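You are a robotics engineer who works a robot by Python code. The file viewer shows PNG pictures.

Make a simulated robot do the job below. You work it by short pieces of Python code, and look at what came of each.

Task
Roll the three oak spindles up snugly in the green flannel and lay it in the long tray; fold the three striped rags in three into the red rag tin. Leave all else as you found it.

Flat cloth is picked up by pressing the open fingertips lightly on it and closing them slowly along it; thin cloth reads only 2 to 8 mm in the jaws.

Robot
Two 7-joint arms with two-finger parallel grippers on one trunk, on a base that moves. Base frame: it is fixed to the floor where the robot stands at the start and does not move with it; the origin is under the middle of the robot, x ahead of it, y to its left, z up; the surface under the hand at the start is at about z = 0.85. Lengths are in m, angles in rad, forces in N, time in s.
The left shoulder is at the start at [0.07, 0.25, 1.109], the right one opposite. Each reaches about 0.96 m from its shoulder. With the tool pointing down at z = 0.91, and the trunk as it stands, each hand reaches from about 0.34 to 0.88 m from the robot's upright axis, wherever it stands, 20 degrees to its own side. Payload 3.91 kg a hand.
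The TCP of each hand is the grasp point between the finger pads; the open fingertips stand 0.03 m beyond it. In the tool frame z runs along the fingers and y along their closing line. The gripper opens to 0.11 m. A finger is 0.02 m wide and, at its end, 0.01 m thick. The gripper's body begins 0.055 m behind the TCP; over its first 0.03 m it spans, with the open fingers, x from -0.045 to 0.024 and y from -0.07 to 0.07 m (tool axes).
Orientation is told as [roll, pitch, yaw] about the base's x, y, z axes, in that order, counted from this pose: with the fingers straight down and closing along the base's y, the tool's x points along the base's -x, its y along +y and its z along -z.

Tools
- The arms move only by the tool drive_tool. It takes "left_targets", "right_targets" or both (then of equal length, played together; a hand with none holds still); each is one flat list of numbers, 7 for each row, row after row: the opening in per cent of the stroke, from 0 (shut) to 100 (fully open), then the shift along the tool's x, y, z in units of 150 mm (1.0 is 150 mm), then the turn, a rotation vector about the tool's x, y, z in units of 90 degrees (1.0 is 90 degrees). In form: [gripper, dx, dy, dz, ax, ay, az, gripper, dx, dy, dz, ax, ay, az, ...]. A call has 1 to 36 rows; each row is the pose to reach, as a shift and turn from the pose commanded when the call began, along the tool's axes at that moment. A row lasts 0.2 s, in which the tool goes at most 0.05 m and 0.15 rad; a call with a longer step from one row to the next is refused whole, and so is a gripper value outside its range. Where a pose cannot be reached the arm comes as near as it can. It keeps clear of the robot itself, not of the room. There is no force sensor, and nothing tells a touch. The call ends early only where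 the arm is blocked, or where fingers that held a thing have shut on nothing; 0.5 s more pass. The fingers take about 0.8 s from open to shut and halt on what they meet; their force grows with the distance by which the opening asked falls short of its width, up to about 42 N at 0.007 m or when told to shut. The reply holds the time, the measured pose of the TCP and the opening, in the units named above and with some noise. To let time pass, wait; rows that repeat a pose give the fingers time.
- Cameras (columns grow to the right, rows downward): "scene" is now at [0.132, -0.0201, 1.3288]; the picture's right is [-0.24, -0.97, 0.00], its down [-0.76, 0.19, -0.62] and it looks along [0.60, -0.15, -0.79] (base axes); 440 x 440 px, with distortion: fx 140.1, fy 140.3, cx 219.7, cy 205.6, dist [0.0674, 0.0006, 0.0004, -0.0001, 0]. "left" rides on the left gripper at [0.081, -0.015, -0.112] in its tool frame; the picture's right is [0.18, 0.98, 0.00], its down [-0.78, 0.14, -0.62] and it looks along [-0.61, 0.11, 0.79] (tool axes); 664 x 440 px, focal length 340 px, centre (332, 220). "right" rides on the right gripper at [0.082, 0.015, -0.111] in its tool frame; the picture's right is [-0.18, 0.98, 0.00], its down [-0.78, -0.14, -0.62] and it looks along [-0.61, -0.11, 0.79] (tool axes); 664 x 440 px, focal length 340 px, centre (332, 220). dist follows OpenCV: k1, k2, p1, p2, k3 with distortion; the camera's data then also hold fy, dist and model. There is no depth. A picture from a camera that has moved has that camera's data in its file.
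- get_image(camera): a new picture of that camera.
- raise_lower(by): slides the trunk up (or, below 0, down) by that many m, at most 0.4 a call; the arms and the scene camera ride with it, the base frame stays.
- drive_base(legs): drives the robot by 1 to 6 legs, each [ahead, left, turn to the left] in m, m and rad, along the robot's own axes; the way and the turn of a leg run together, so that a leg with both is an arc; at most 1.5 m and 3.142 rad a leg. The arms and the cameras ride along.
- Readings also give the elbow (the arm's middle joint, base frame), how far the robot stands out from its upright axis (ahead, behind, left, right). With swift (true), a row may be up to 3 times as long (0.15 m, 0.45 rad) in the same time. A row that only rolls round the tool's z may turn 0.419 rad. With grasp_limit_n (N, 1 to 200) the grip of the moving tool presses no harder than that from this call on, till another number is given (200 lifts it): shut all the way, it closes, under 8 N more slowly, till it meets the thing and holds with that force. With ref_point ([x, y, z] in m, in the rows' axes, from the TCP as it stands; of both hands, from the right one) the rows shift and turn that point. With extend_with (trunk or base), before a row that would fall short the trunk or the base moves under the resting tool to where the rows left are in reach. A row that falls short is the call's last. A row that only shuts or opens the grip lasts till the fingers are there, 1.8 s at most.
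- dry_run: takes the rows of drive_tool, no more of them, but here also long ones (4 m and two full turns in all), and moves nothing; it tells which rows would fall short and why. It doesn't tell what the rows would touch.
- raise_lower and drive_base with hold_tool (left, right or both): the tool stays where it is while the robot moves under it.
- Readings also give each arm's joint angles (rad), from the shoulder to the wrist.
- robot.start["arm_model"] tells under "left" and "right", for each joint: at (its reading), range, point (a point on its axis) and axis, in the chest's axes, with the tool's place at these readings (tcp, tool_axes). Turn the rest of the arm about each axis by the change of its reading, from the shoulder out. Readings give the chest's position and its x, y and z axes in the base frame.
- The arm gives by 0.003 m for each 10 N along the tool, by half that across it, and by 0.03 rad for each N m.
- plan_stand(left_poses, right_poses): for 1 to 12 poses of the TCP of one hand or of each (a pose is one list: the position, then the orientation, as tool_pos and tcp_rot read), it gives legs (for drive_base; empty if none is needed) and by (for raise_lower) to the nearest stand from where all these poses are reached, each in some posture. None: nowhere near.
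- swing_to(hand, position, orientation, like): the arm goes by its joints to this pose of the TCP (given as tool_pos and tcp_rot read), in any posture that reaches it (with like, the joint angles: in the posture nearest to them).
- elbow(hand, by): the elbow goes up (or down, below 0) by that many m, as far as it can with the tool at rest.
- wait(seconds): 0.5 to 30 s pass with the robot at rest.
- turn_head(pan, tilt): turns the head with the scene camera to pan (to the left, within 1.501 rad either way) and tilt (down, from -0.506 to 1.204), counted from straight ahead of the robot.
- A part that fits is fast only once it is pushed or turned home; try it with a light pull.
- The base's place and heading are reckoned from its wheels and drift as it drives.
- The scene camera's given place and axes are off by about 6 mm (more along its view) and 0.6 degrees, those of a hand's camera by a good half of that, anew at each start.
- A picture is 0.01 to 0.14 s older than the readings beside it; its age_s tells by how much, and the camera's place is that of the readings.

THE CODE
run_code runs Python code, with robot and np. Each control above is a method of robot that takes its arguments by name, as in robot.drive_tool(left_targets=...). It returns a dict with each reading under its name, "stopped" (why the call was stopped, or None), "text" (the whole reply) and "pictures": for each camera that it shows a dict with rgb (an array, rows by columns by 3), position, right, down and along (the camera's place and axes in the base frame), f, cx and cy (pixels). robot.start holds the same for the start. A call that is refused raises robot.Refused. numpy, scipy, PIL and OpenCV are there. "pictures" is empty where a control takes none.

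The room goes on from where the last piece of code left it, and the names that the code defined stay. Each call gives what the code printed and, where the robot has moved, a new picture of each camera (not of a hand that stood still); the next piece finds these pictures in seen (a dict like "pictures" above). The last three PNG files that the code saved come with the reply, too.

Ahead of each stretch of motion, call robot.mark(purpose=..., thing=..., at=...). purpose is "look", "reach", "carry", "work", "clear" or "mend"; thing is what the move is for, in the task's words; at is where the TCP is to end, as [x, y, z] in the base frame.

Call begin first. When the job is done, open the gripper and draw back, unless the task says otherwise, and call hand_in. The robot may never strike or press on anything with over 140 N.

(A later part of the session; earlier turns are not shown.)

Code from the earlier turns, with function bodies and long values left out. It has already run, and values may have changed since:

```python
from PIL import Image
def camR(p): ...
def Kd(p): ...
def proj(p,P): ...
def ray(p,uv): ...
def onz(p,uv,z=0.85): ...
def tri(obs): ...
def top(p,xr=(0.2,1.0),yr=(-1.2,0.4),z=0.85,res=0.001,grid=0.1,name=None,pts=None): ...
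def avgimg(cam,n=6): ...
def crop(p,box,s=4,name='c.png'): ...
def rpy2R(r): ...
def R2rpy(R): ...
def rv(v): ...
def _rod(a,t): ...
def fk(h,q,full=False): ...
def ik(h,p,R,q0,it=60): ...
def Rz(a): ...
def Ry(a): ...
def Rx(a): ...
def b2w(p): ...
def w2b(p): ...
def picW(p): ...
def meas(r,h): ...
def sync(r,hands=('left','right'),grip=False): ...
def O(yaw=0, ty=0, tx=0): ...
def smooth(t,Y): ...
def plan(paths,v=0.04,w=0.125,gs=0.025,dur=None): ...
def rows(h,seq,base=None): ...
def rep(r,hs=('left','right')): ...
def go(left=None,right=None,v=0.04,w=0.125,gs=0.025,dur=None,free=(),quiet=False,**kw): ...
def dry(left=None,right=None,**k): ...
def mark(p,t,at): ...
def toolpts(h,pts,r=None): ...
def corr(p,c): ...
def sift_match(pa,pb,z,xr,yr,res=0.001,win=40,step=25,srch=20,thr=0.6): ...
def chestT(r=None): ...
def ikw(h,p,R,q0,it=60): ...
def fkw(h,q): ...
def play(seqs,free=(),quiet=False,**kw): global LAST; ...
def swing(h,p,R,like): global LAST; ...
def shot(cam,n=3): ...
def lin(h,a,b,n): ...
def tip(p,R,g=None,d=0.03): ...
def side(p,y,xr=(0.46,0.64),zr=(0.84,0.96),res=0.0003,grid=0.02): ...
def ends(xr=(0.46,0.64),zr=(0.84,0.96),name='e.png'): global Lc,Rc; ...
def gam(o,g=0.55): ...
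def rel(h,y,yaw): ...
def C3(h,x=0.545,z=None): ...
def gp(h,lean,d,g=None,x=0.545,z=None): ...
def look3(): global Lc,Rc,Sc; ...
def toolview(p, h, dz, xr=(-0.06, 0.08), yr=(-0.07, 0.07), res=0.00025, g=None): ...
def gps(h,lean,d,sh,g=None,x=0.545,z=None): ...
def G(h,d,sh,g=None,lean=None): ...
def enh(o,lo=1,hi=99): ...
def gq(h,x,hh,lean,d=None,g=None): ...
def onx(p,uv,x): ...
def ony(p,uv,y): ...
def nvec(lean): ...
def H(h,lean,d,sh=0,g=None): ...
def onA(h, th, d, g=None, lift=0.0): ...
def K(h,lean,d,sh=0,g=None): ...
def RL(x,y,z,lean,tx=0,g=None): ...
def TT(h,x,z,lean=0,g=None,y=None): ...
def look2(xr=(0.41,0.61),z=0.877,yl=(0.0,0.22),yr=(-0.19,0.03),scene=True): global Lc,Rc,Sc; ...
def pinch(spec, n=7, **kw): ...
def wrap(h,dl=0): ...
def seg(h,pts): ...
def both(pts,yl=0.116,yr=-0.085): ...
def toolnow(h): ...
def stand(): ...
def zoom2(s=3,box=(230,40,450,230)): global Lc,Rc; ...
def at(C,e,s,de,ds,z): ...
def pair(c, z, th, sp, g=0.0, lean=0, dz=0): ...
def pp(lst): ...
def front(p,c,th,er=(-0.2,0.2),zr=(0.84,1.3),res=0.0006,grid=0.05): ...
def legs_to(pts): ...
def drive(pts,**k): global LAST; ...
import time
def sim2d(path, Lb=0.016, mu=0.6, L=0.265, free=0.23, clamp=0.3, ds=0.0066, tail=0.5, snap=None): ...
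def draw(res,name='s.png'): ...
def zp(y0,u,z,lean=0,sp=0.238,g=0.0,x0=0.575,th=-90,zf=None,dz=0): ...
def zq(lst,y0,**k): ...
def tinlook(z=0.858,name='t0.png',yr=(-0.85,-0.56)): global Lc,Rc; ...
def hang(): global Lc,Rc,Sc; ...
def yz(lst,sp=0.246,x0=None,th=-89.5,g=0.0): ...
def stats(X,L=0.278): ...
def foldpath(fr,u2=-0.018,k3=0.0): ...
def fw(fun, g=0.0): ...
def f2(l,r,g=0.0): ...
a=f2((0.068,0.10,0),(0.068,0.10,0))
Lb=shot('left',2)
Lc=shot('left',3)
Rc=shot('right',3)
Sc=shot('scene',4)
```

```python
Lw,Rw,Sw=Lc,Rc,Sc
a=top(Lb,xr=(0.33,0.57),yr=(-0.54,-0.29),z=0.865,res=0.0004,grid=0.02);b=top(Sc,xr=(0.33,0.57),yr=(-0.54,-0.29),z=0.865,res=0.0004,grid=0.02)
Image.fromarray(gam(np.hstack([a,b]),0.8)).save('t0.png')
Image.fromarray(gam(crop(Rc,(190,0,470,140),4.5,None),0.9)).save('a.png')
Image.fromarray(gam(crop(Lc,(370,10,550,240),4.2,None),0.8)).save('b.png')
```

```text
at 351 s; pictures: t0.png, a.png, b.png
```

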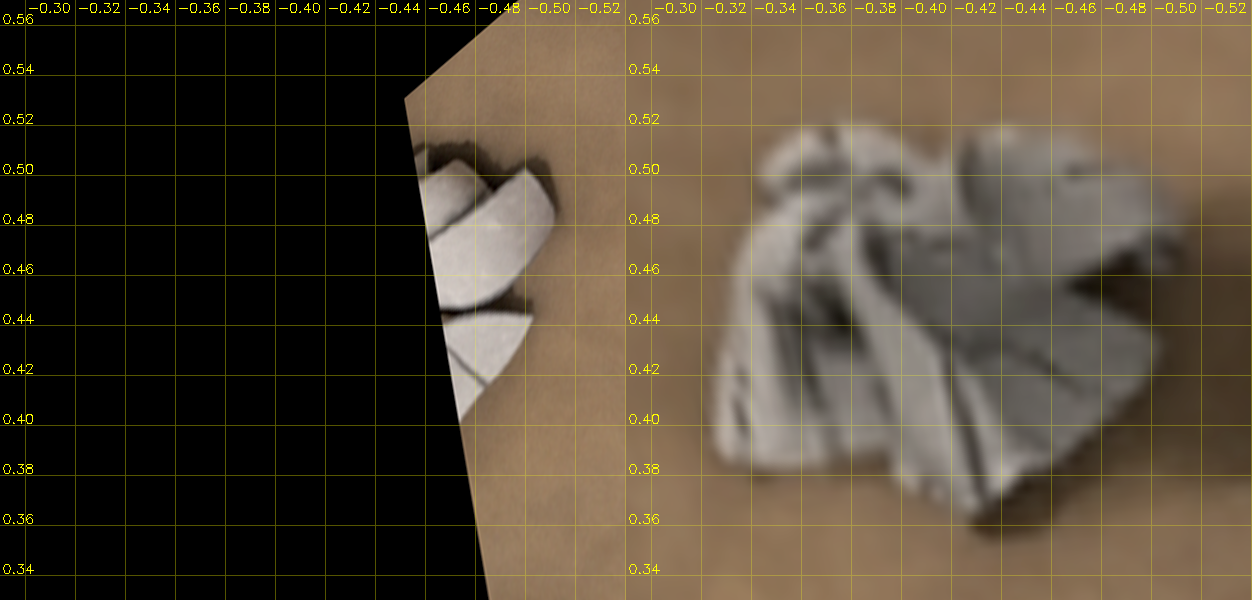

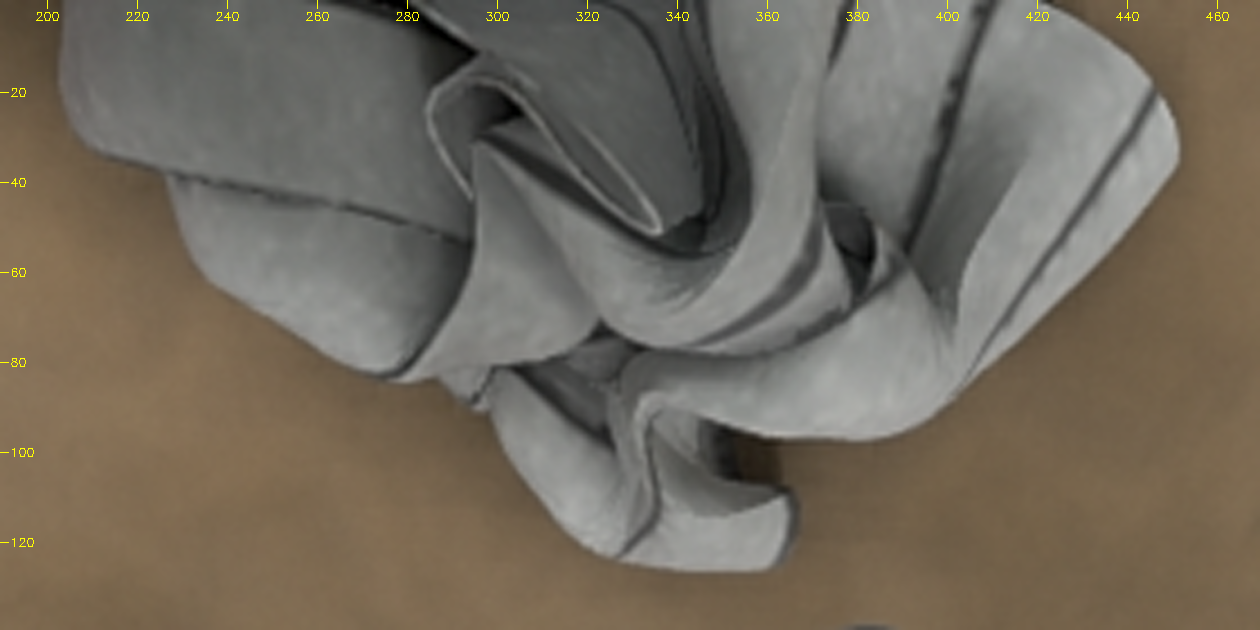

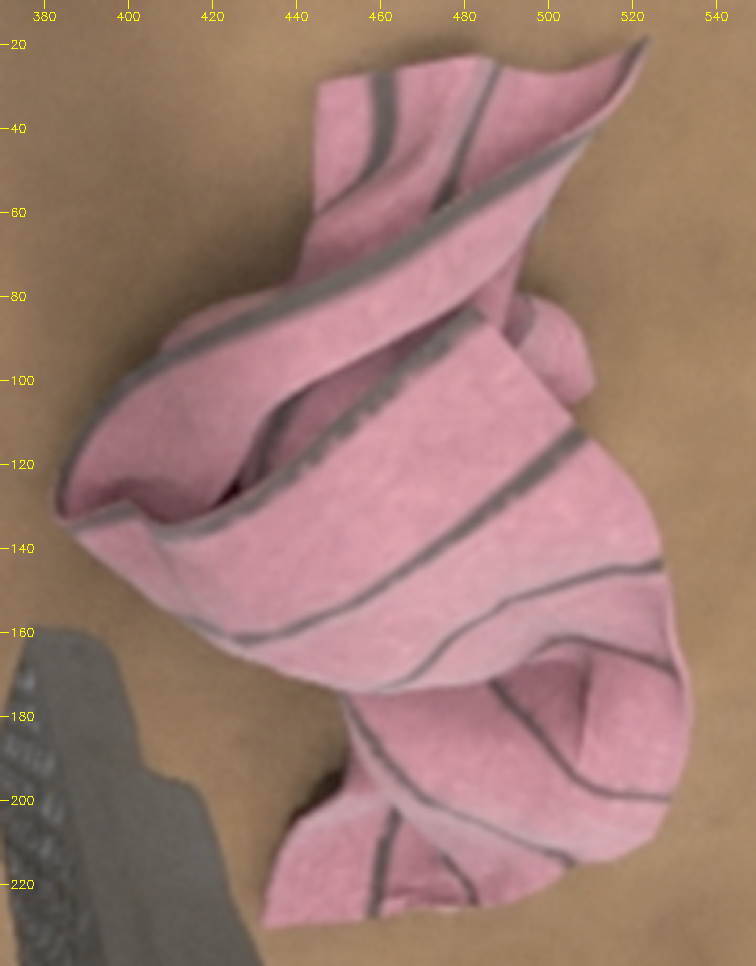

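```python
L=[tip([0.52,-0.28,1.01],O(-100,0),0.036),tip([0.40,-0.315,0.95],O(-80,0),0.036)]
R_=[tip([0.45,-0.46,1.0],O(90,0),0.036),tip([0.432,-0.495,0.94],O(135,0),0.036)]
r=dry(left=L,right=R_)
if 'every row is in reach' in r['text']:
    mark('reach','corners of the white striped rag',[0.432,-0.495,0.97])
    go(left=L,right=R_)
    Lc=shot('left',3);Rc=shot('right',3)
    a=top(Lc,xr=(0.34,0.54),yr=(-0.48,-0.28),z=0.857,res=0.0003,grid=0.02);b=top(Rc,xr=(0.34,0.54),yr=(-0.55,-0.35),z=0.857,res=0.0003,grid=0.02)
    Image.fromarray(gam(np.hstack([a,b]),0.8)).save('t0.png')
```

```text
14 rows; every row is in reach
t 354.9 rows 14
left pos [ 0.4    -0.3131  0.9794] err mm [-0.   1.9 -0.6] rot err [ 0.     0.    -0.001] grip 0.0377 q [ 1.71  0.86 -1.86  2.25  1.53 -1.38 -0.12]
right pos [ 0.4314 -0.4934  0.9713] err mm [-0.6  1.6  1.3] rot err [ 0.  0. -0.] grip 0.0372 q [ 1.86  0.26 -2.    1.98  1.7  -1.14 -0.61]
at 355 s; pictures: scene, right, left, t0.png
```

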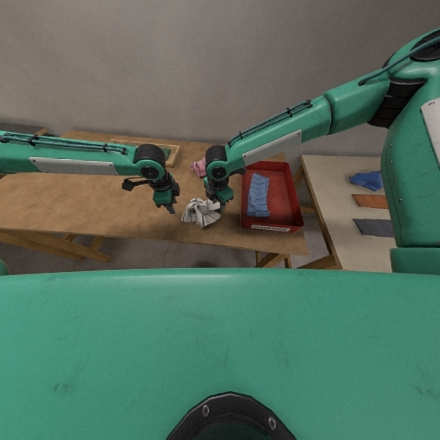

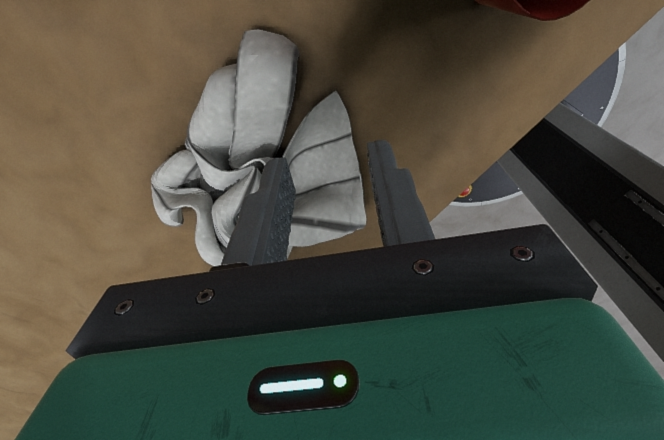

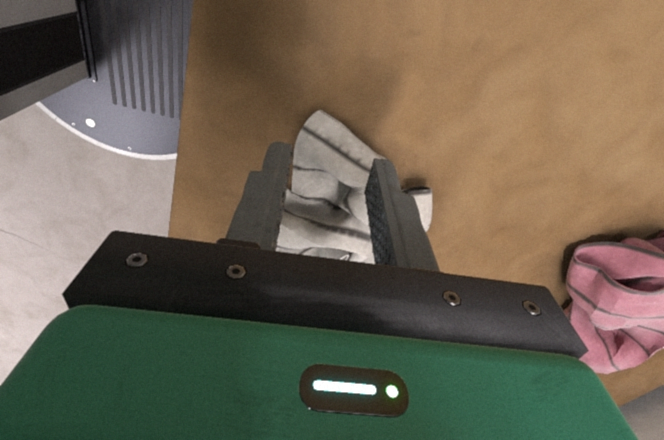

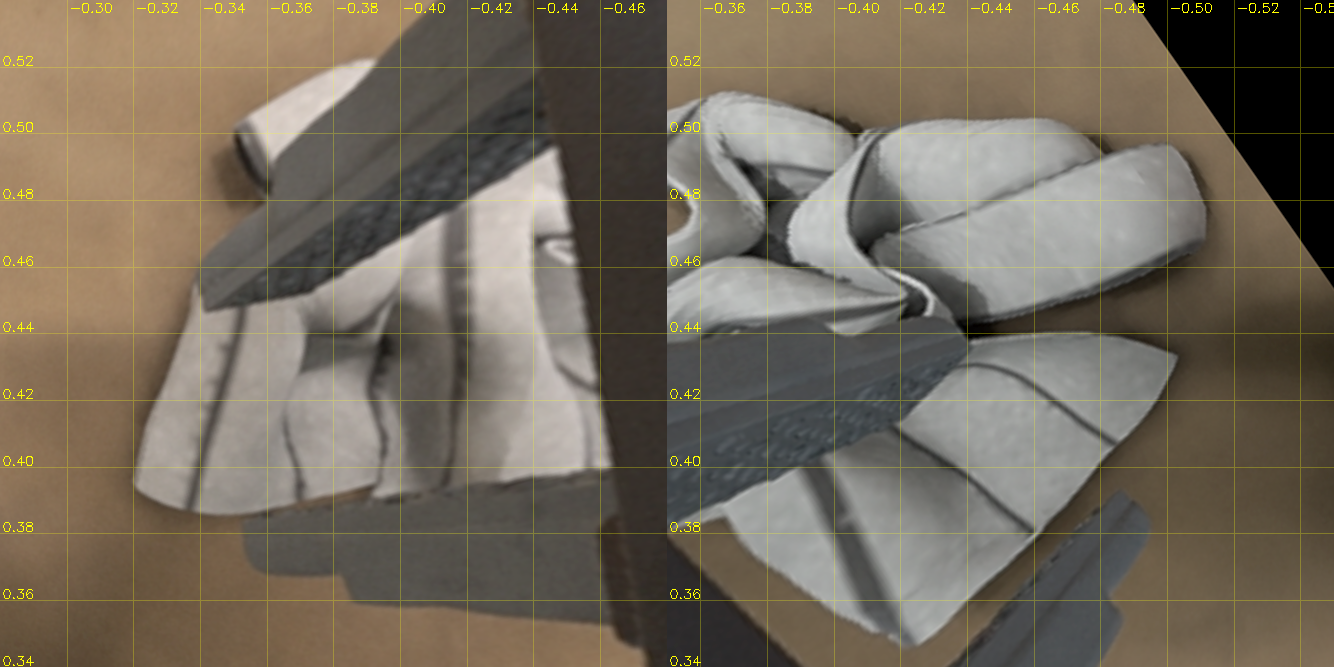

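```python
def px(p,P): return proj(p,np.array([P],float))[0]
def tri2(*obs):
    A=np.zeros((3,3));b=np.zeros(3)
    for p,P in obs:
        o=np.array(p['position']);d=np.array(P,float)-o;d/=np.linalg.norm(d);M=np.eye(3)-np.outer(d,d);A+=M;b+=M@o
    X=np.linalg.solve(A,b);res=[]
    for p,P in obs:
        o=np.array(p['position']);d=np.array(P,float)-o;d/=np.linalg.norm(d);res.append(np.linalg.norm(np.cross(X-o,d)))
    return X.round(4),np.round(res,4)
print('A',tri2((Rc,[0.4335,-0.503,0.857]),(Lb,[0.4435,-0.503,0.865]),(Sw,[0.433,-0.504,0.865])))
print('s1',tri2((Rc,[0.407,-0.485,0.857]),(Lb,[0.4155,-0.4845,0.865])))
print('s7',tri2((Lc,[0.387,-0.3365,0.857]),(Rw,[0.390,-0.339,0.865])))
print('s6',tri2((Lc,[0.3905,-0.370,0.857]),(Rw,[0.395,-0.374,0.865])))
print('curl',tri2((Lc,[0.395,-0.320,0.857]),(Rw,[0.397,-0.327,0.865])))
print(Lc['position'],Rc['position'],Lb['position'],Rw['position'])
Image.fromarray(gam(np.hstack([crop(Lc,(270,95,440,250),4,None),crop(Rc,(215,15,385,170),4,None)]),0.9)).save('a.png')
Sc=shot('scene',6);Image.fromarray(gam(crop(Sc,(170,190,235,235),14,None),0.9)).save('b.png')
```

```text
A (array([ 0.4359, -0.5025,  0.8585]), array([0.0023, 0.0027, 0.0014]))
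s1 (array([ 0.4068, -0.4825,  0.8558]), array([0.002, 0.002]))
s7 (array([ 0.3884, -0.3365,  0.8566]), array([0.0013, 0.0013]))
s6 (array([ 0.3928, -0.3718,  0.8534]), array([0.002, 0.002]))
curl (array([ 0.3962, -0.3221,  0.851 ]), array([0.0006, 0.0006]))
[ 0.3715 -0.2361  1.0919] [ 0.4769 -0.5607  1.0839] [ 0.7221 -0.6257  1.182 ] [ 0.4023 -0.4404  1.1817]
at 355 s; pictures: a.png, b.png
```

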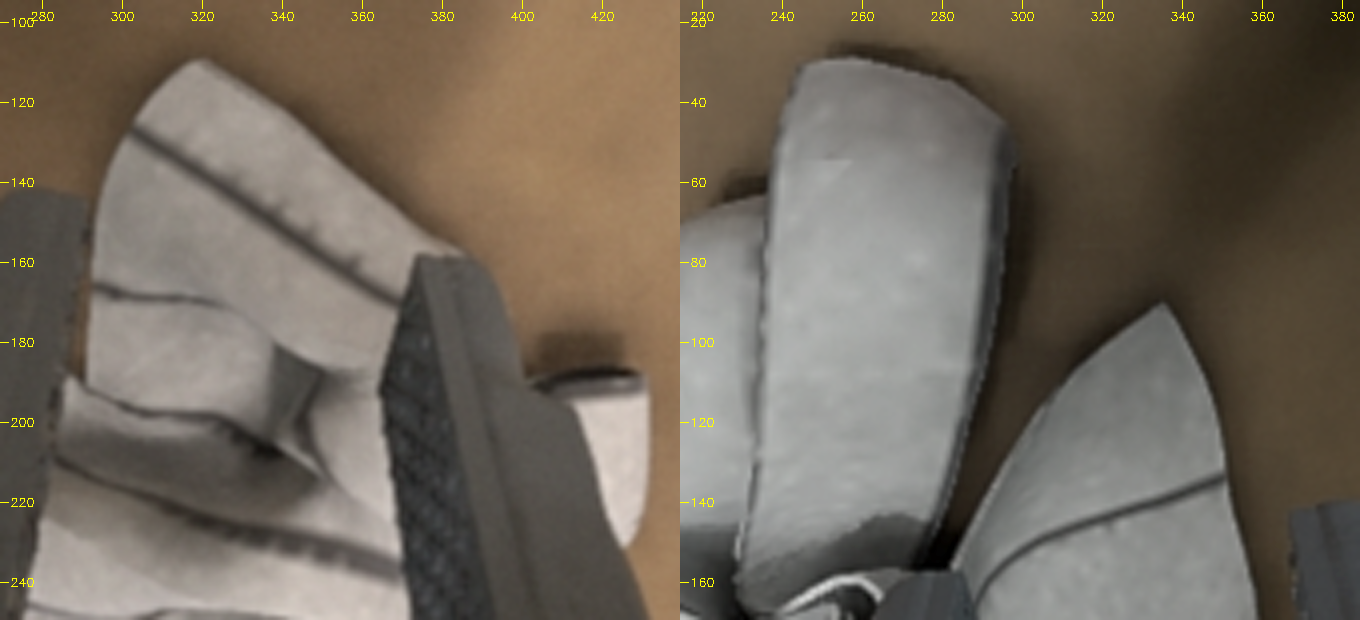

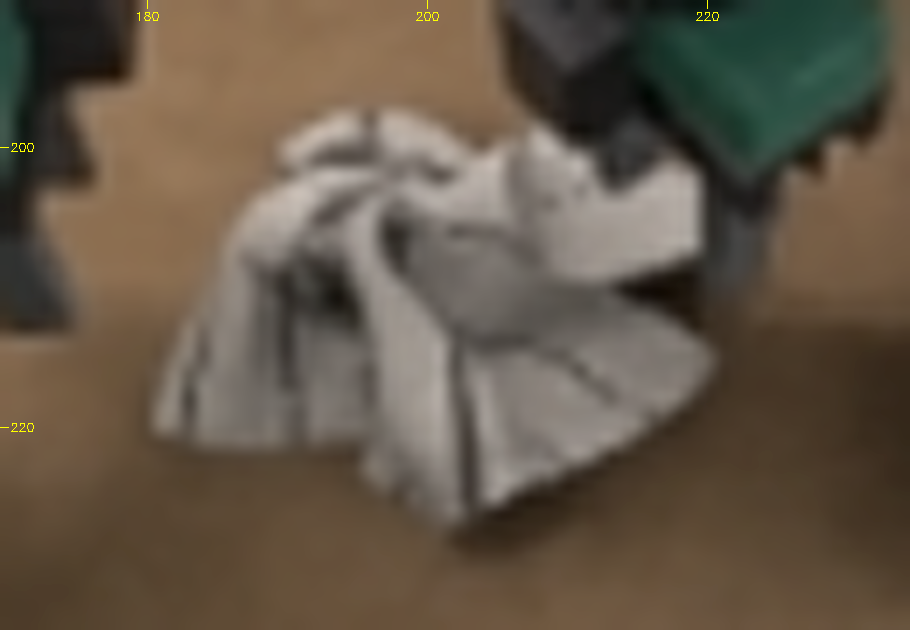

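```python
OR=O(156,0)
mark('reach','corner of the white striped rag',[0.4265,-0.473,0.882])
go(right=[tip([0.426,-0.477,0.895],OR,0.036),tip([0.4265,-0.4745,0.8522],OR,0.036)],v=[0.02,0.014])
Rp=shot('right',2)
Image.fromarray(gam(crop(Rp,(200,60,450,250),4,None),0.8)).save('a.png')
```

```text
t 357.1 rows 7
right pos [ 0.4263 -0.4733  0.8834] err mm [-0.2  1.2  1.2] rot err [-0.001 -0.002 -0.002] grip 0.0351 q [ 1.72  0.16 -2.09  1.9   1.55 -1.06 -0.91]
at 357 s; pictures: scene, right, a.png
```

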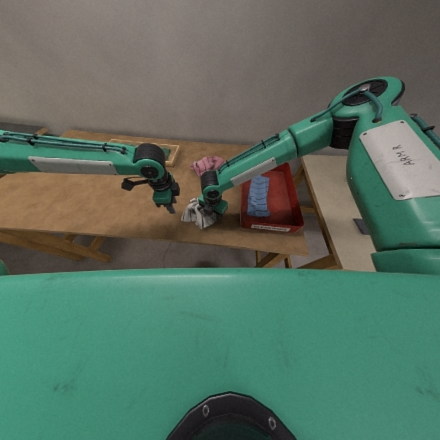

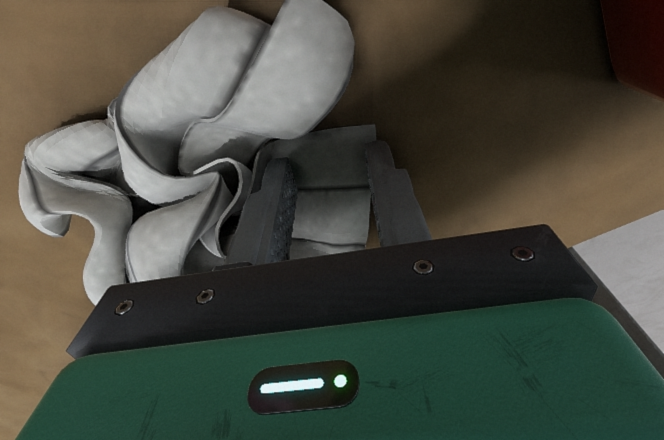

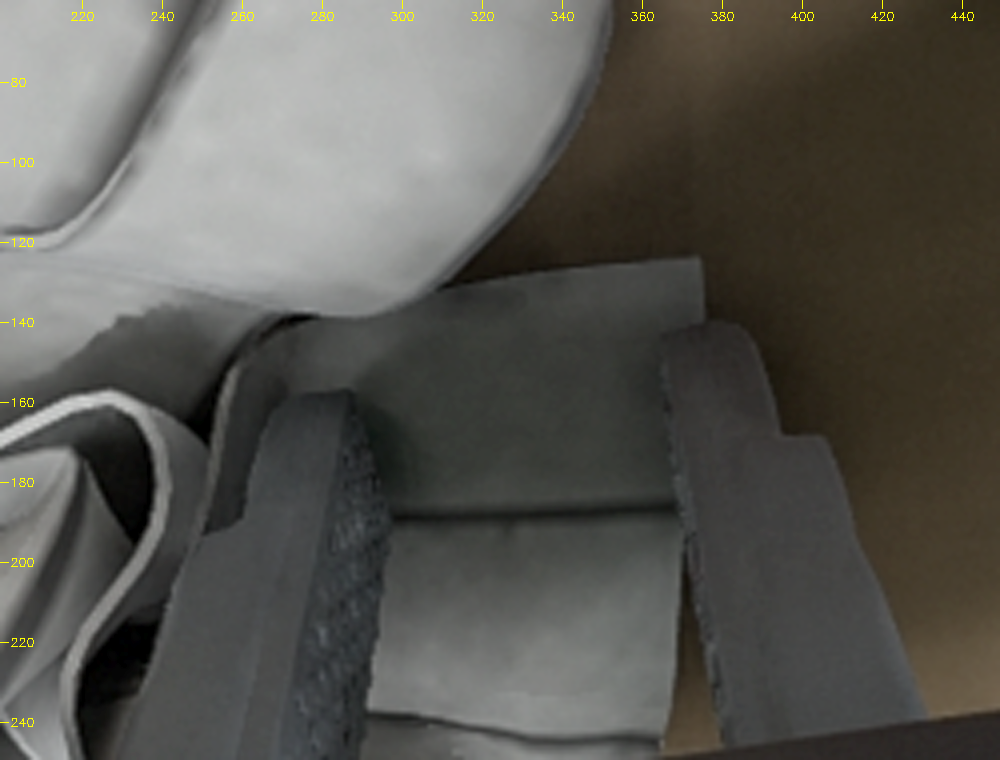

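```python
A=onz(Rp,(374,124),0.8548)[0];s1=onz(Rp,(366,186.5),0.8548)[0];s2=onz(Rp,(300,188.5),0.8548)[0];ed=onz(Rp,(366,240),0.8548)[0]
s=(s2-s1);s/=np.linalg.norm(s);e=ed-A;e/=np.linalg.norm(e);print(A,s,e,s@e)
psi=np.degrees(np.arctan2(s[0],-s[1]));print(psi)
ee=np.array([-s[1],s[0],0]);ee*=np.sign(ee@e)
c=A+ee*0.016+s*(0.0065+0.017)-np.array([0,0.001,0]);print(c)
OR=O(psi,0)
go(right=[tip([0.4265,-0.4745,0.857],O(155,0),0.036),tip([c[0],c[1],0.857],OR,0.034),tip([c[0],c[1],0.8518],OR,0.034)],dur=[0.7,1.3,1])
Rp=shot('right',1)
mark('work','corner of the white striped rag',[c[0],c[1],0.882])
pinch({'right':[0,0,0]},7)
Rc=shot('right',2)
Image.fromarray(gam(np.hstack([crop(Rp,(230,60,450,250),3,None),crop(Rc,(230,60,450,250),3,None)]),0.7)).save('a.png')
```

```text
[ 0.4336 -0.5014  0.8548] [0.5335 0.8458 0.    ] [-0.8328  0.5536  0.    ] 0.024053064647639646
147.76109934232133
[ 0.4326 -0.474   0.8548]
t 358.4 rows 3
right pos [ 0.4326 -0.4721  0.8834] err mm [-0.   1.8  1.6] rot err [-0.002 -0.003  0.   ] grip 0.0321 q [ 1.71  0.16 -2.08  1.88  1.55 -1.07 -0.79]
t 360.6 rows 8
right pos [ 0.4324 -0.473   0.8834] err mm [-0.2  1.   1.6] rot err [0.002 0.003 0.   ] grip 0.0 q [ 1.71  0.17 -2.08  1.88  1.56 -1.06 -0.79]
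at 361 s; pictures: scene, right, a.png
```

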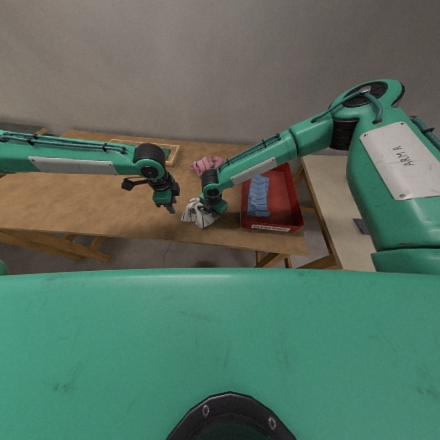

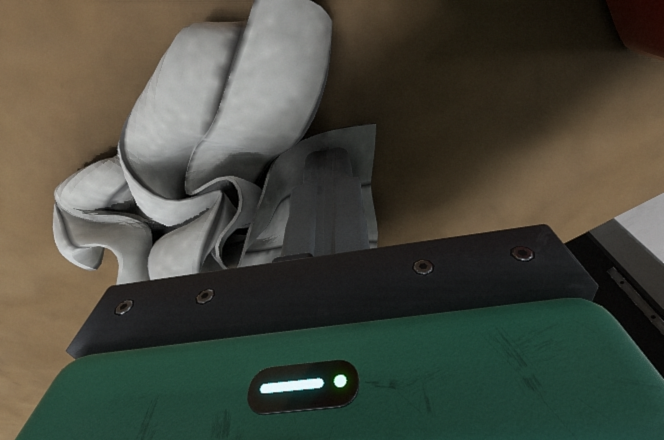

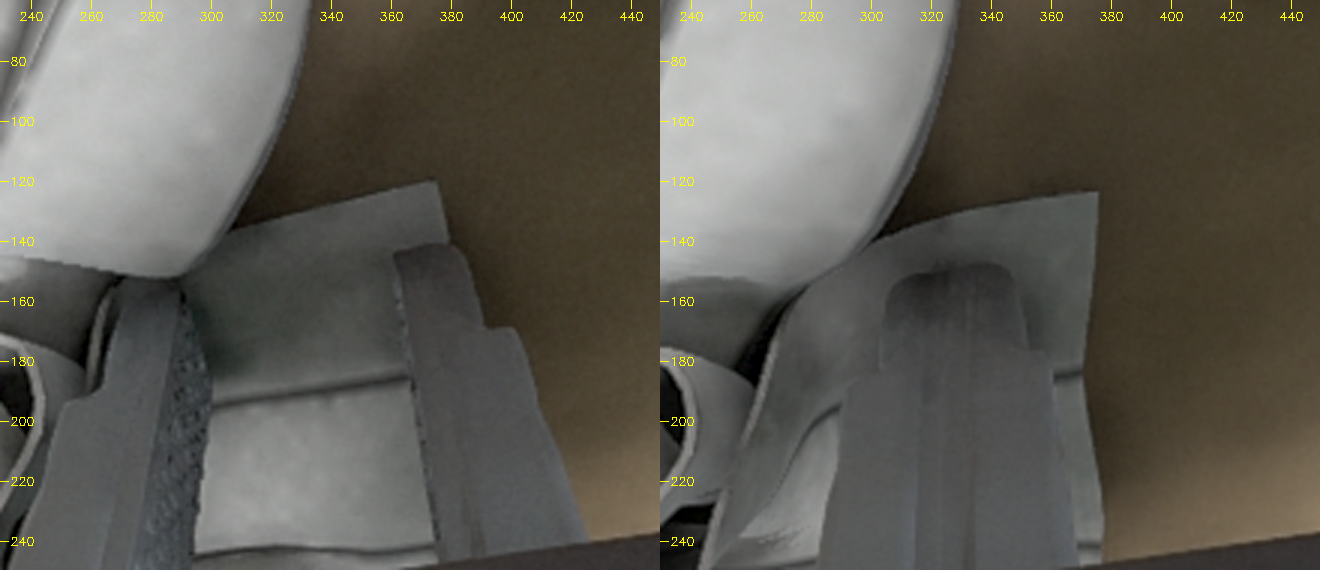

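```python
mark('mend','corner of the white striped rag',[0.42,-0.495,0.882])
c1=c-s*0.028;c2=c1+s*0.008
go(right=[tip([c1[0],c1[1],0.8515],OR,0.0)],v=0.01)
go(right=[tip([c1[0],c1[1],0.862],OR,0.004),tip([c2[0],c2[1],0.868],OR,0.046),tip([c2[0],c2[1],0.8505],OR,0.046)],dur=[1,2.5,2])
Rp=shot('right',2)
Image.fromarray(gam(crop(Rp,(200,60,450,250),4,None),0.7)).save('a.png')
```

```text
t 361.5 rows 3
right pos [ 0.4178 -0.4958  0.8836] err mm [0.2 1.9 2.1] rot err [0.003 0.001 0.   ] grip 0.0 q [ 1.73  0.21 -2.11  1.96  1.52 -1.04 -0.74]
t 363.1 rows 6
right pos [ 0.4217 -0.4897  0.8834] err mm [-0.2  1.2  2.9] rot err [ 0.001 -0.003  0.   ] grip 0.0463 q [ 1.72  0.2  -2.1   1.94  1.52 -1.05 -0.75]
at 363 s; pictures: scene, right, a.png
```

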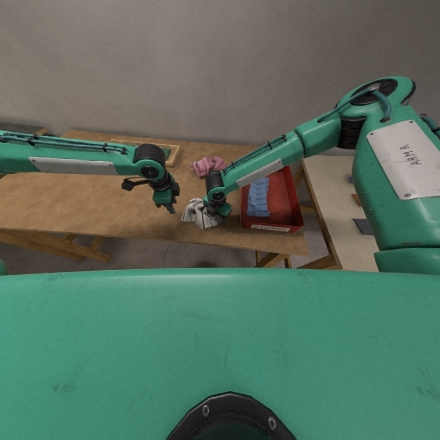

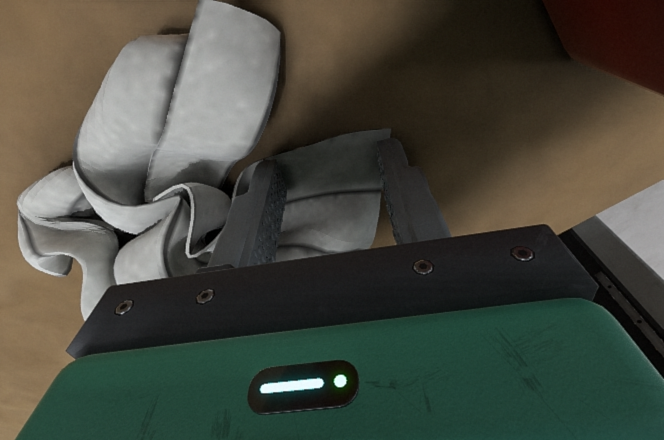

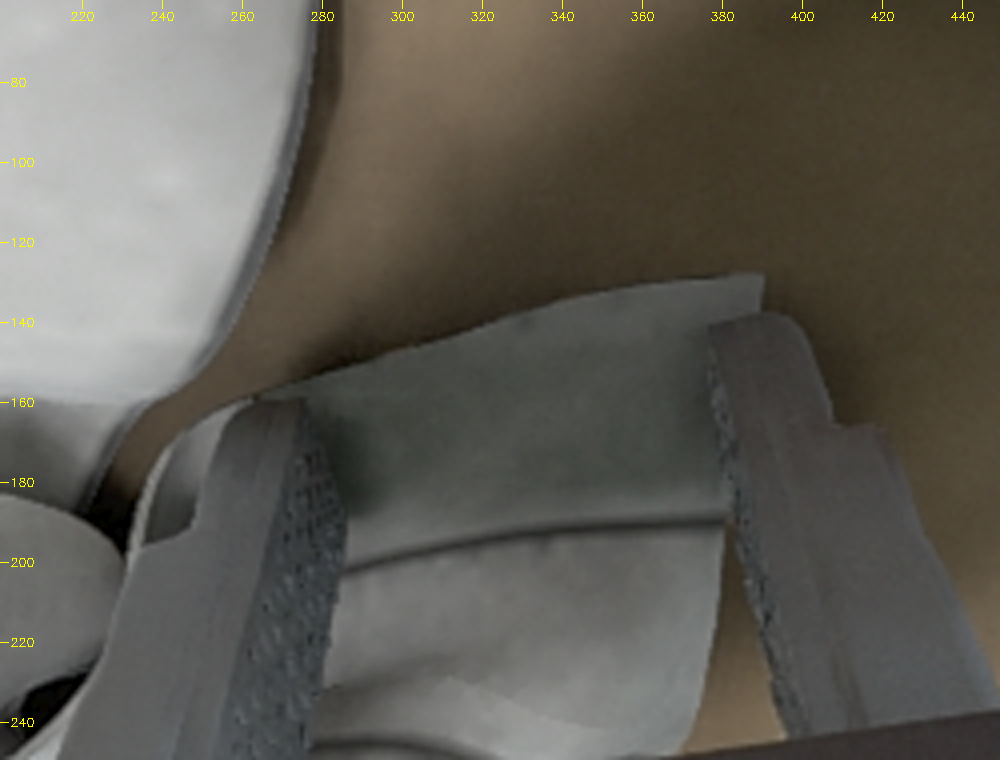

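```python
mark('work','corner of the white striped rag',[0.419,-0.495,0.882])
pinch({'right':list(-s*0.006)},9)
Rc=shot('right',2)
Image.fromarray(gam(crop(Rc,(200,60,450,250),4,None),0.7)).save('a.png')
```

```text
t 366.4 rows 10
right pos [ 0.4189 -0.4936  0.8835] err mm [0.2 2.3 3. ] rot err [ 0.005 -0.005  0.001] grip 0.0027 q [ 1.72  0.21 -2.1   1.96  1.51 -1.05 -0.74]
at 366 s; pictures: scene, right, a.png
```

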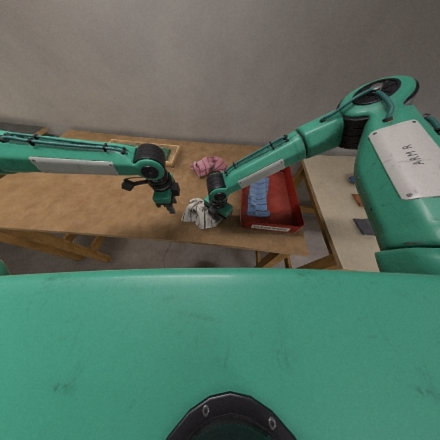

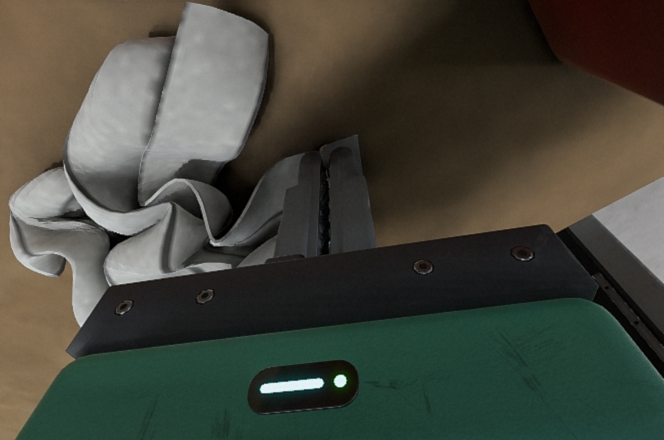

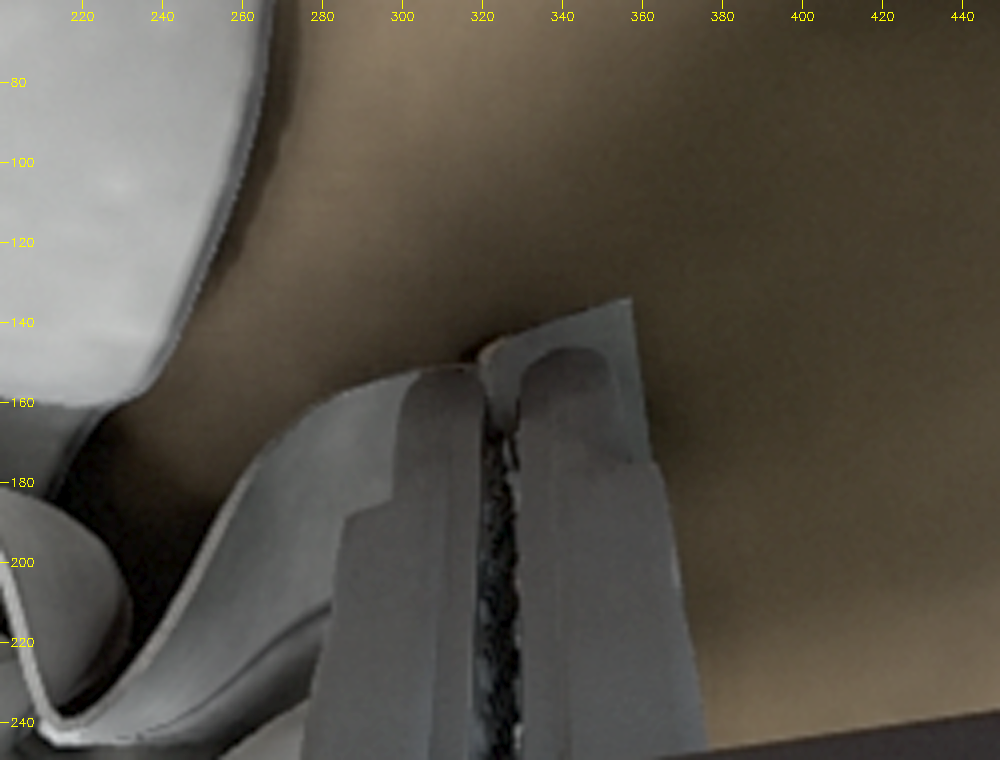

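```python
mark('work','white striped rag',[0.405,-0.57,1.06])
go(right=[tip([0.415,-0.505,0.92],O(135,0),0.0),tip([0.405,-0.57,1.03],O(95,0),0.0)],v=0.028)
Lc=shot('left',3);Sc=shot('scene',5)
Image.fromarray(gam(top(Lc,xr=(0.32,0.56),yr=(-0.52,-0.28),z=0.857,res=0.0003,grid=0.02),0.8)).save('t0.png')
Image.fromarray(gam(crop(Sc,(165,165,255,240),11,None),0.9)).save('b.png')
```

```text
t 368.8 rows 9
right pos [ 0.4041 -0.5686  1.0607] err mm [-0.9  1.4  0.7] rot err [-0.002 -0.004  0.003] grip 0.0027 q [ 2.08  0.47 -1.96  2.19  1.87 -1.21  0.02]
at 369 s; pictures: scene, right, t0.png, b.png
```

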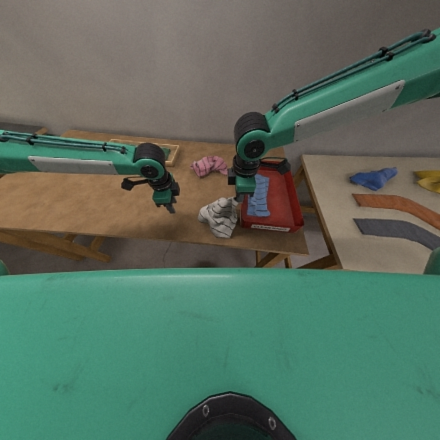

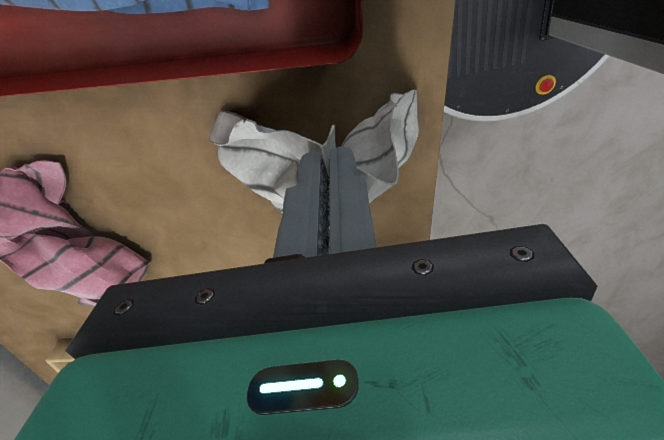

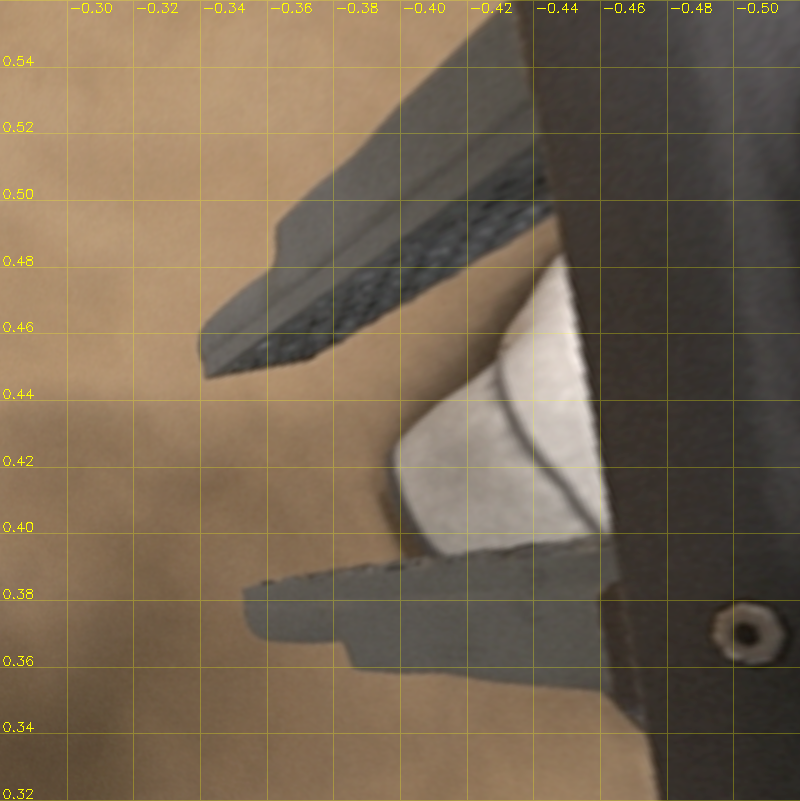

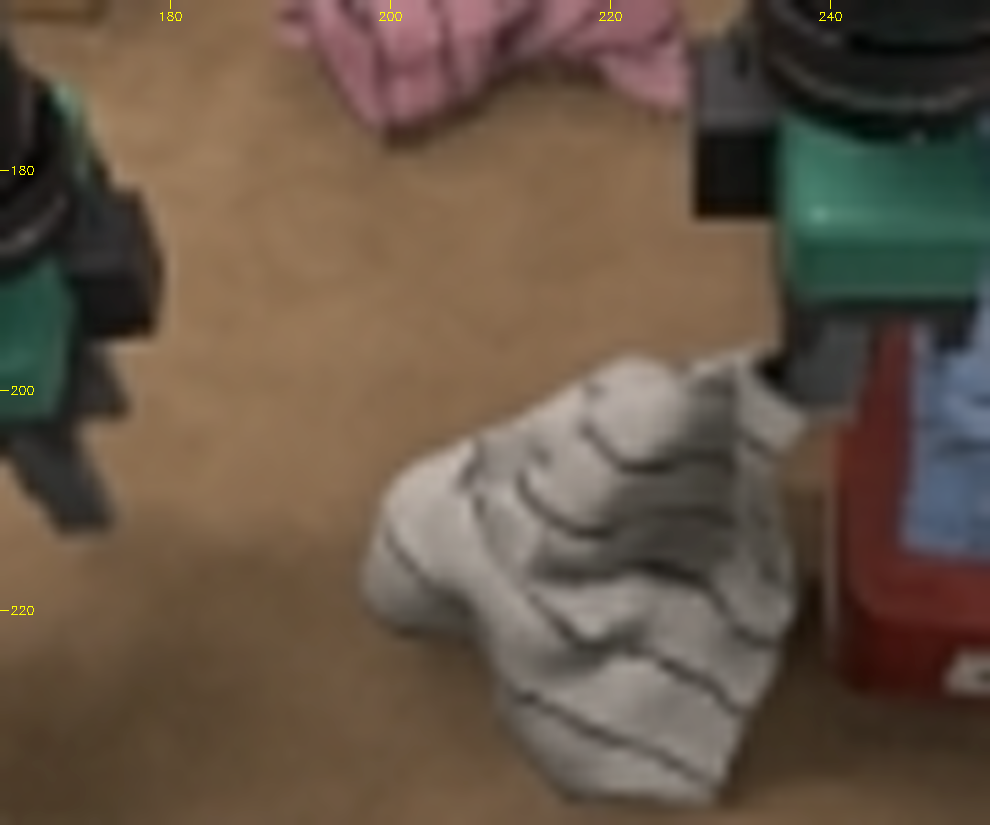

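```python
L=[tip([0.41,-0.27,0.97],O(-82,0,15),0.05),tip([0.45,-0.24,1.02],O(-84,0,40),0.06)]
R_=[tip([0.44,-0.54,1.15],O(95,0),0.0),tip([0.49,-0.49,1.26],O(95,0),0.0)]
r=dry(left=L,right=R_)
if 'every row is in reach' in r['text']:
    mark('work','white striped rag',[0.49,-0.49,1.29])
    go(left=L,right=R_,v=0.035)
    time.sleep(2)
    Lc=shot('left',2);Sc=shot('scene',4);Rc=shot('right',1)
    Image.fromarray(gam(crop(Sc,(170,70,280,220),6.5,None),0.9)).save('b.png')
```

```text
7 rows; every row is in reach
t 371.6 rows 8
left pos [ 0.4498 -0.2194  1.0424] err mm [-0.2  1.3 -0.6] rot err [-0.    -0.001  0.002] grip 0.0587 q [ 1.61  1.26 -1.66  1.97  2.17 -1.14 -1.01]
right pos [ 0.489  -0.4889  1.2908] err mm [-1.   1.1  0.8] rot err [ 0.  0. -0.] grip 0.0027 q [ 2.26  0.28 -1.73  1.58  2.22 -1.62 -0.3 ]
at 374 s; pictures: scene, right, left, b.png
```

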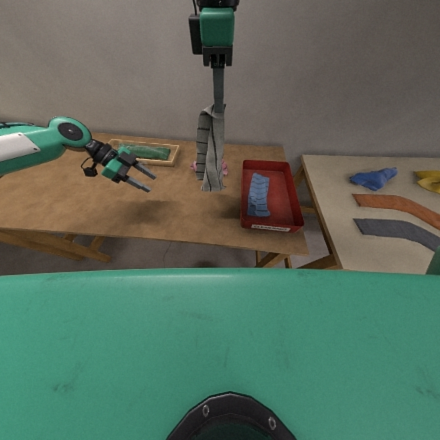

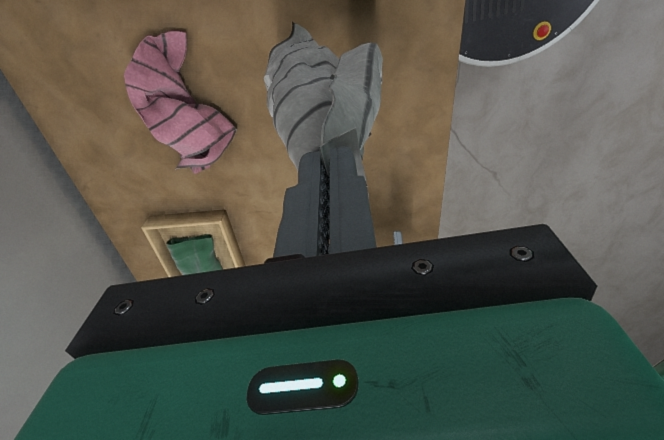

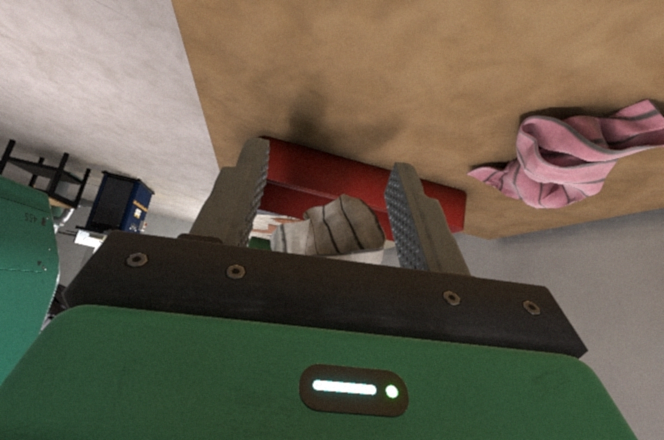

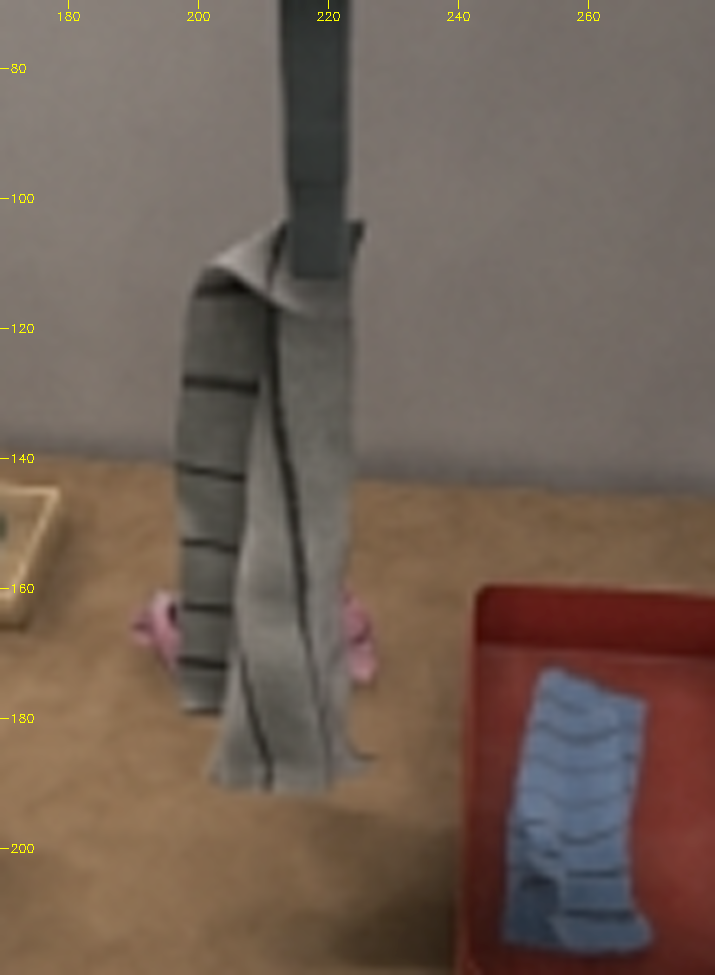

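```python
L=[tip([0.51,-0.29,1.0],O(-86,0,75),0.06)]
r=dry(left=L)
if 'every row is in reach' in r['text']:
    mark('reach','corner of the white striped rag',[0.51,-0.26,1.01])
    go(left=L,v=0.035)
    Lc=shot('left',3);Sc=shot('scene',5);Rc=shot('right',3)
    Image.fromarray(gam(crop(Sc,(180,130,245,205),12,None),0.9)).save('b.png')
    Image.fromarray(gam(np.hstack([crop(Lc,(250,40,410,250),4,None),crop(Rc,(245,0,405,210),4,None)]),0.7)).save('a.png')
```

```text
5 rows; every row is in reach
t 376.7 rows 5
left pos [ 0.5102 -0.2587  1.0071] err mm [ 0.2  2.3 -0.7] rot err [-0.006 -0.002 -0.   ] grip 0.0587 q [ 1.19  1.1  -1.45  1.68  2.76 -1.05 -1.59]
at 377 s; pictures: scene, left, b.png, a.png
```

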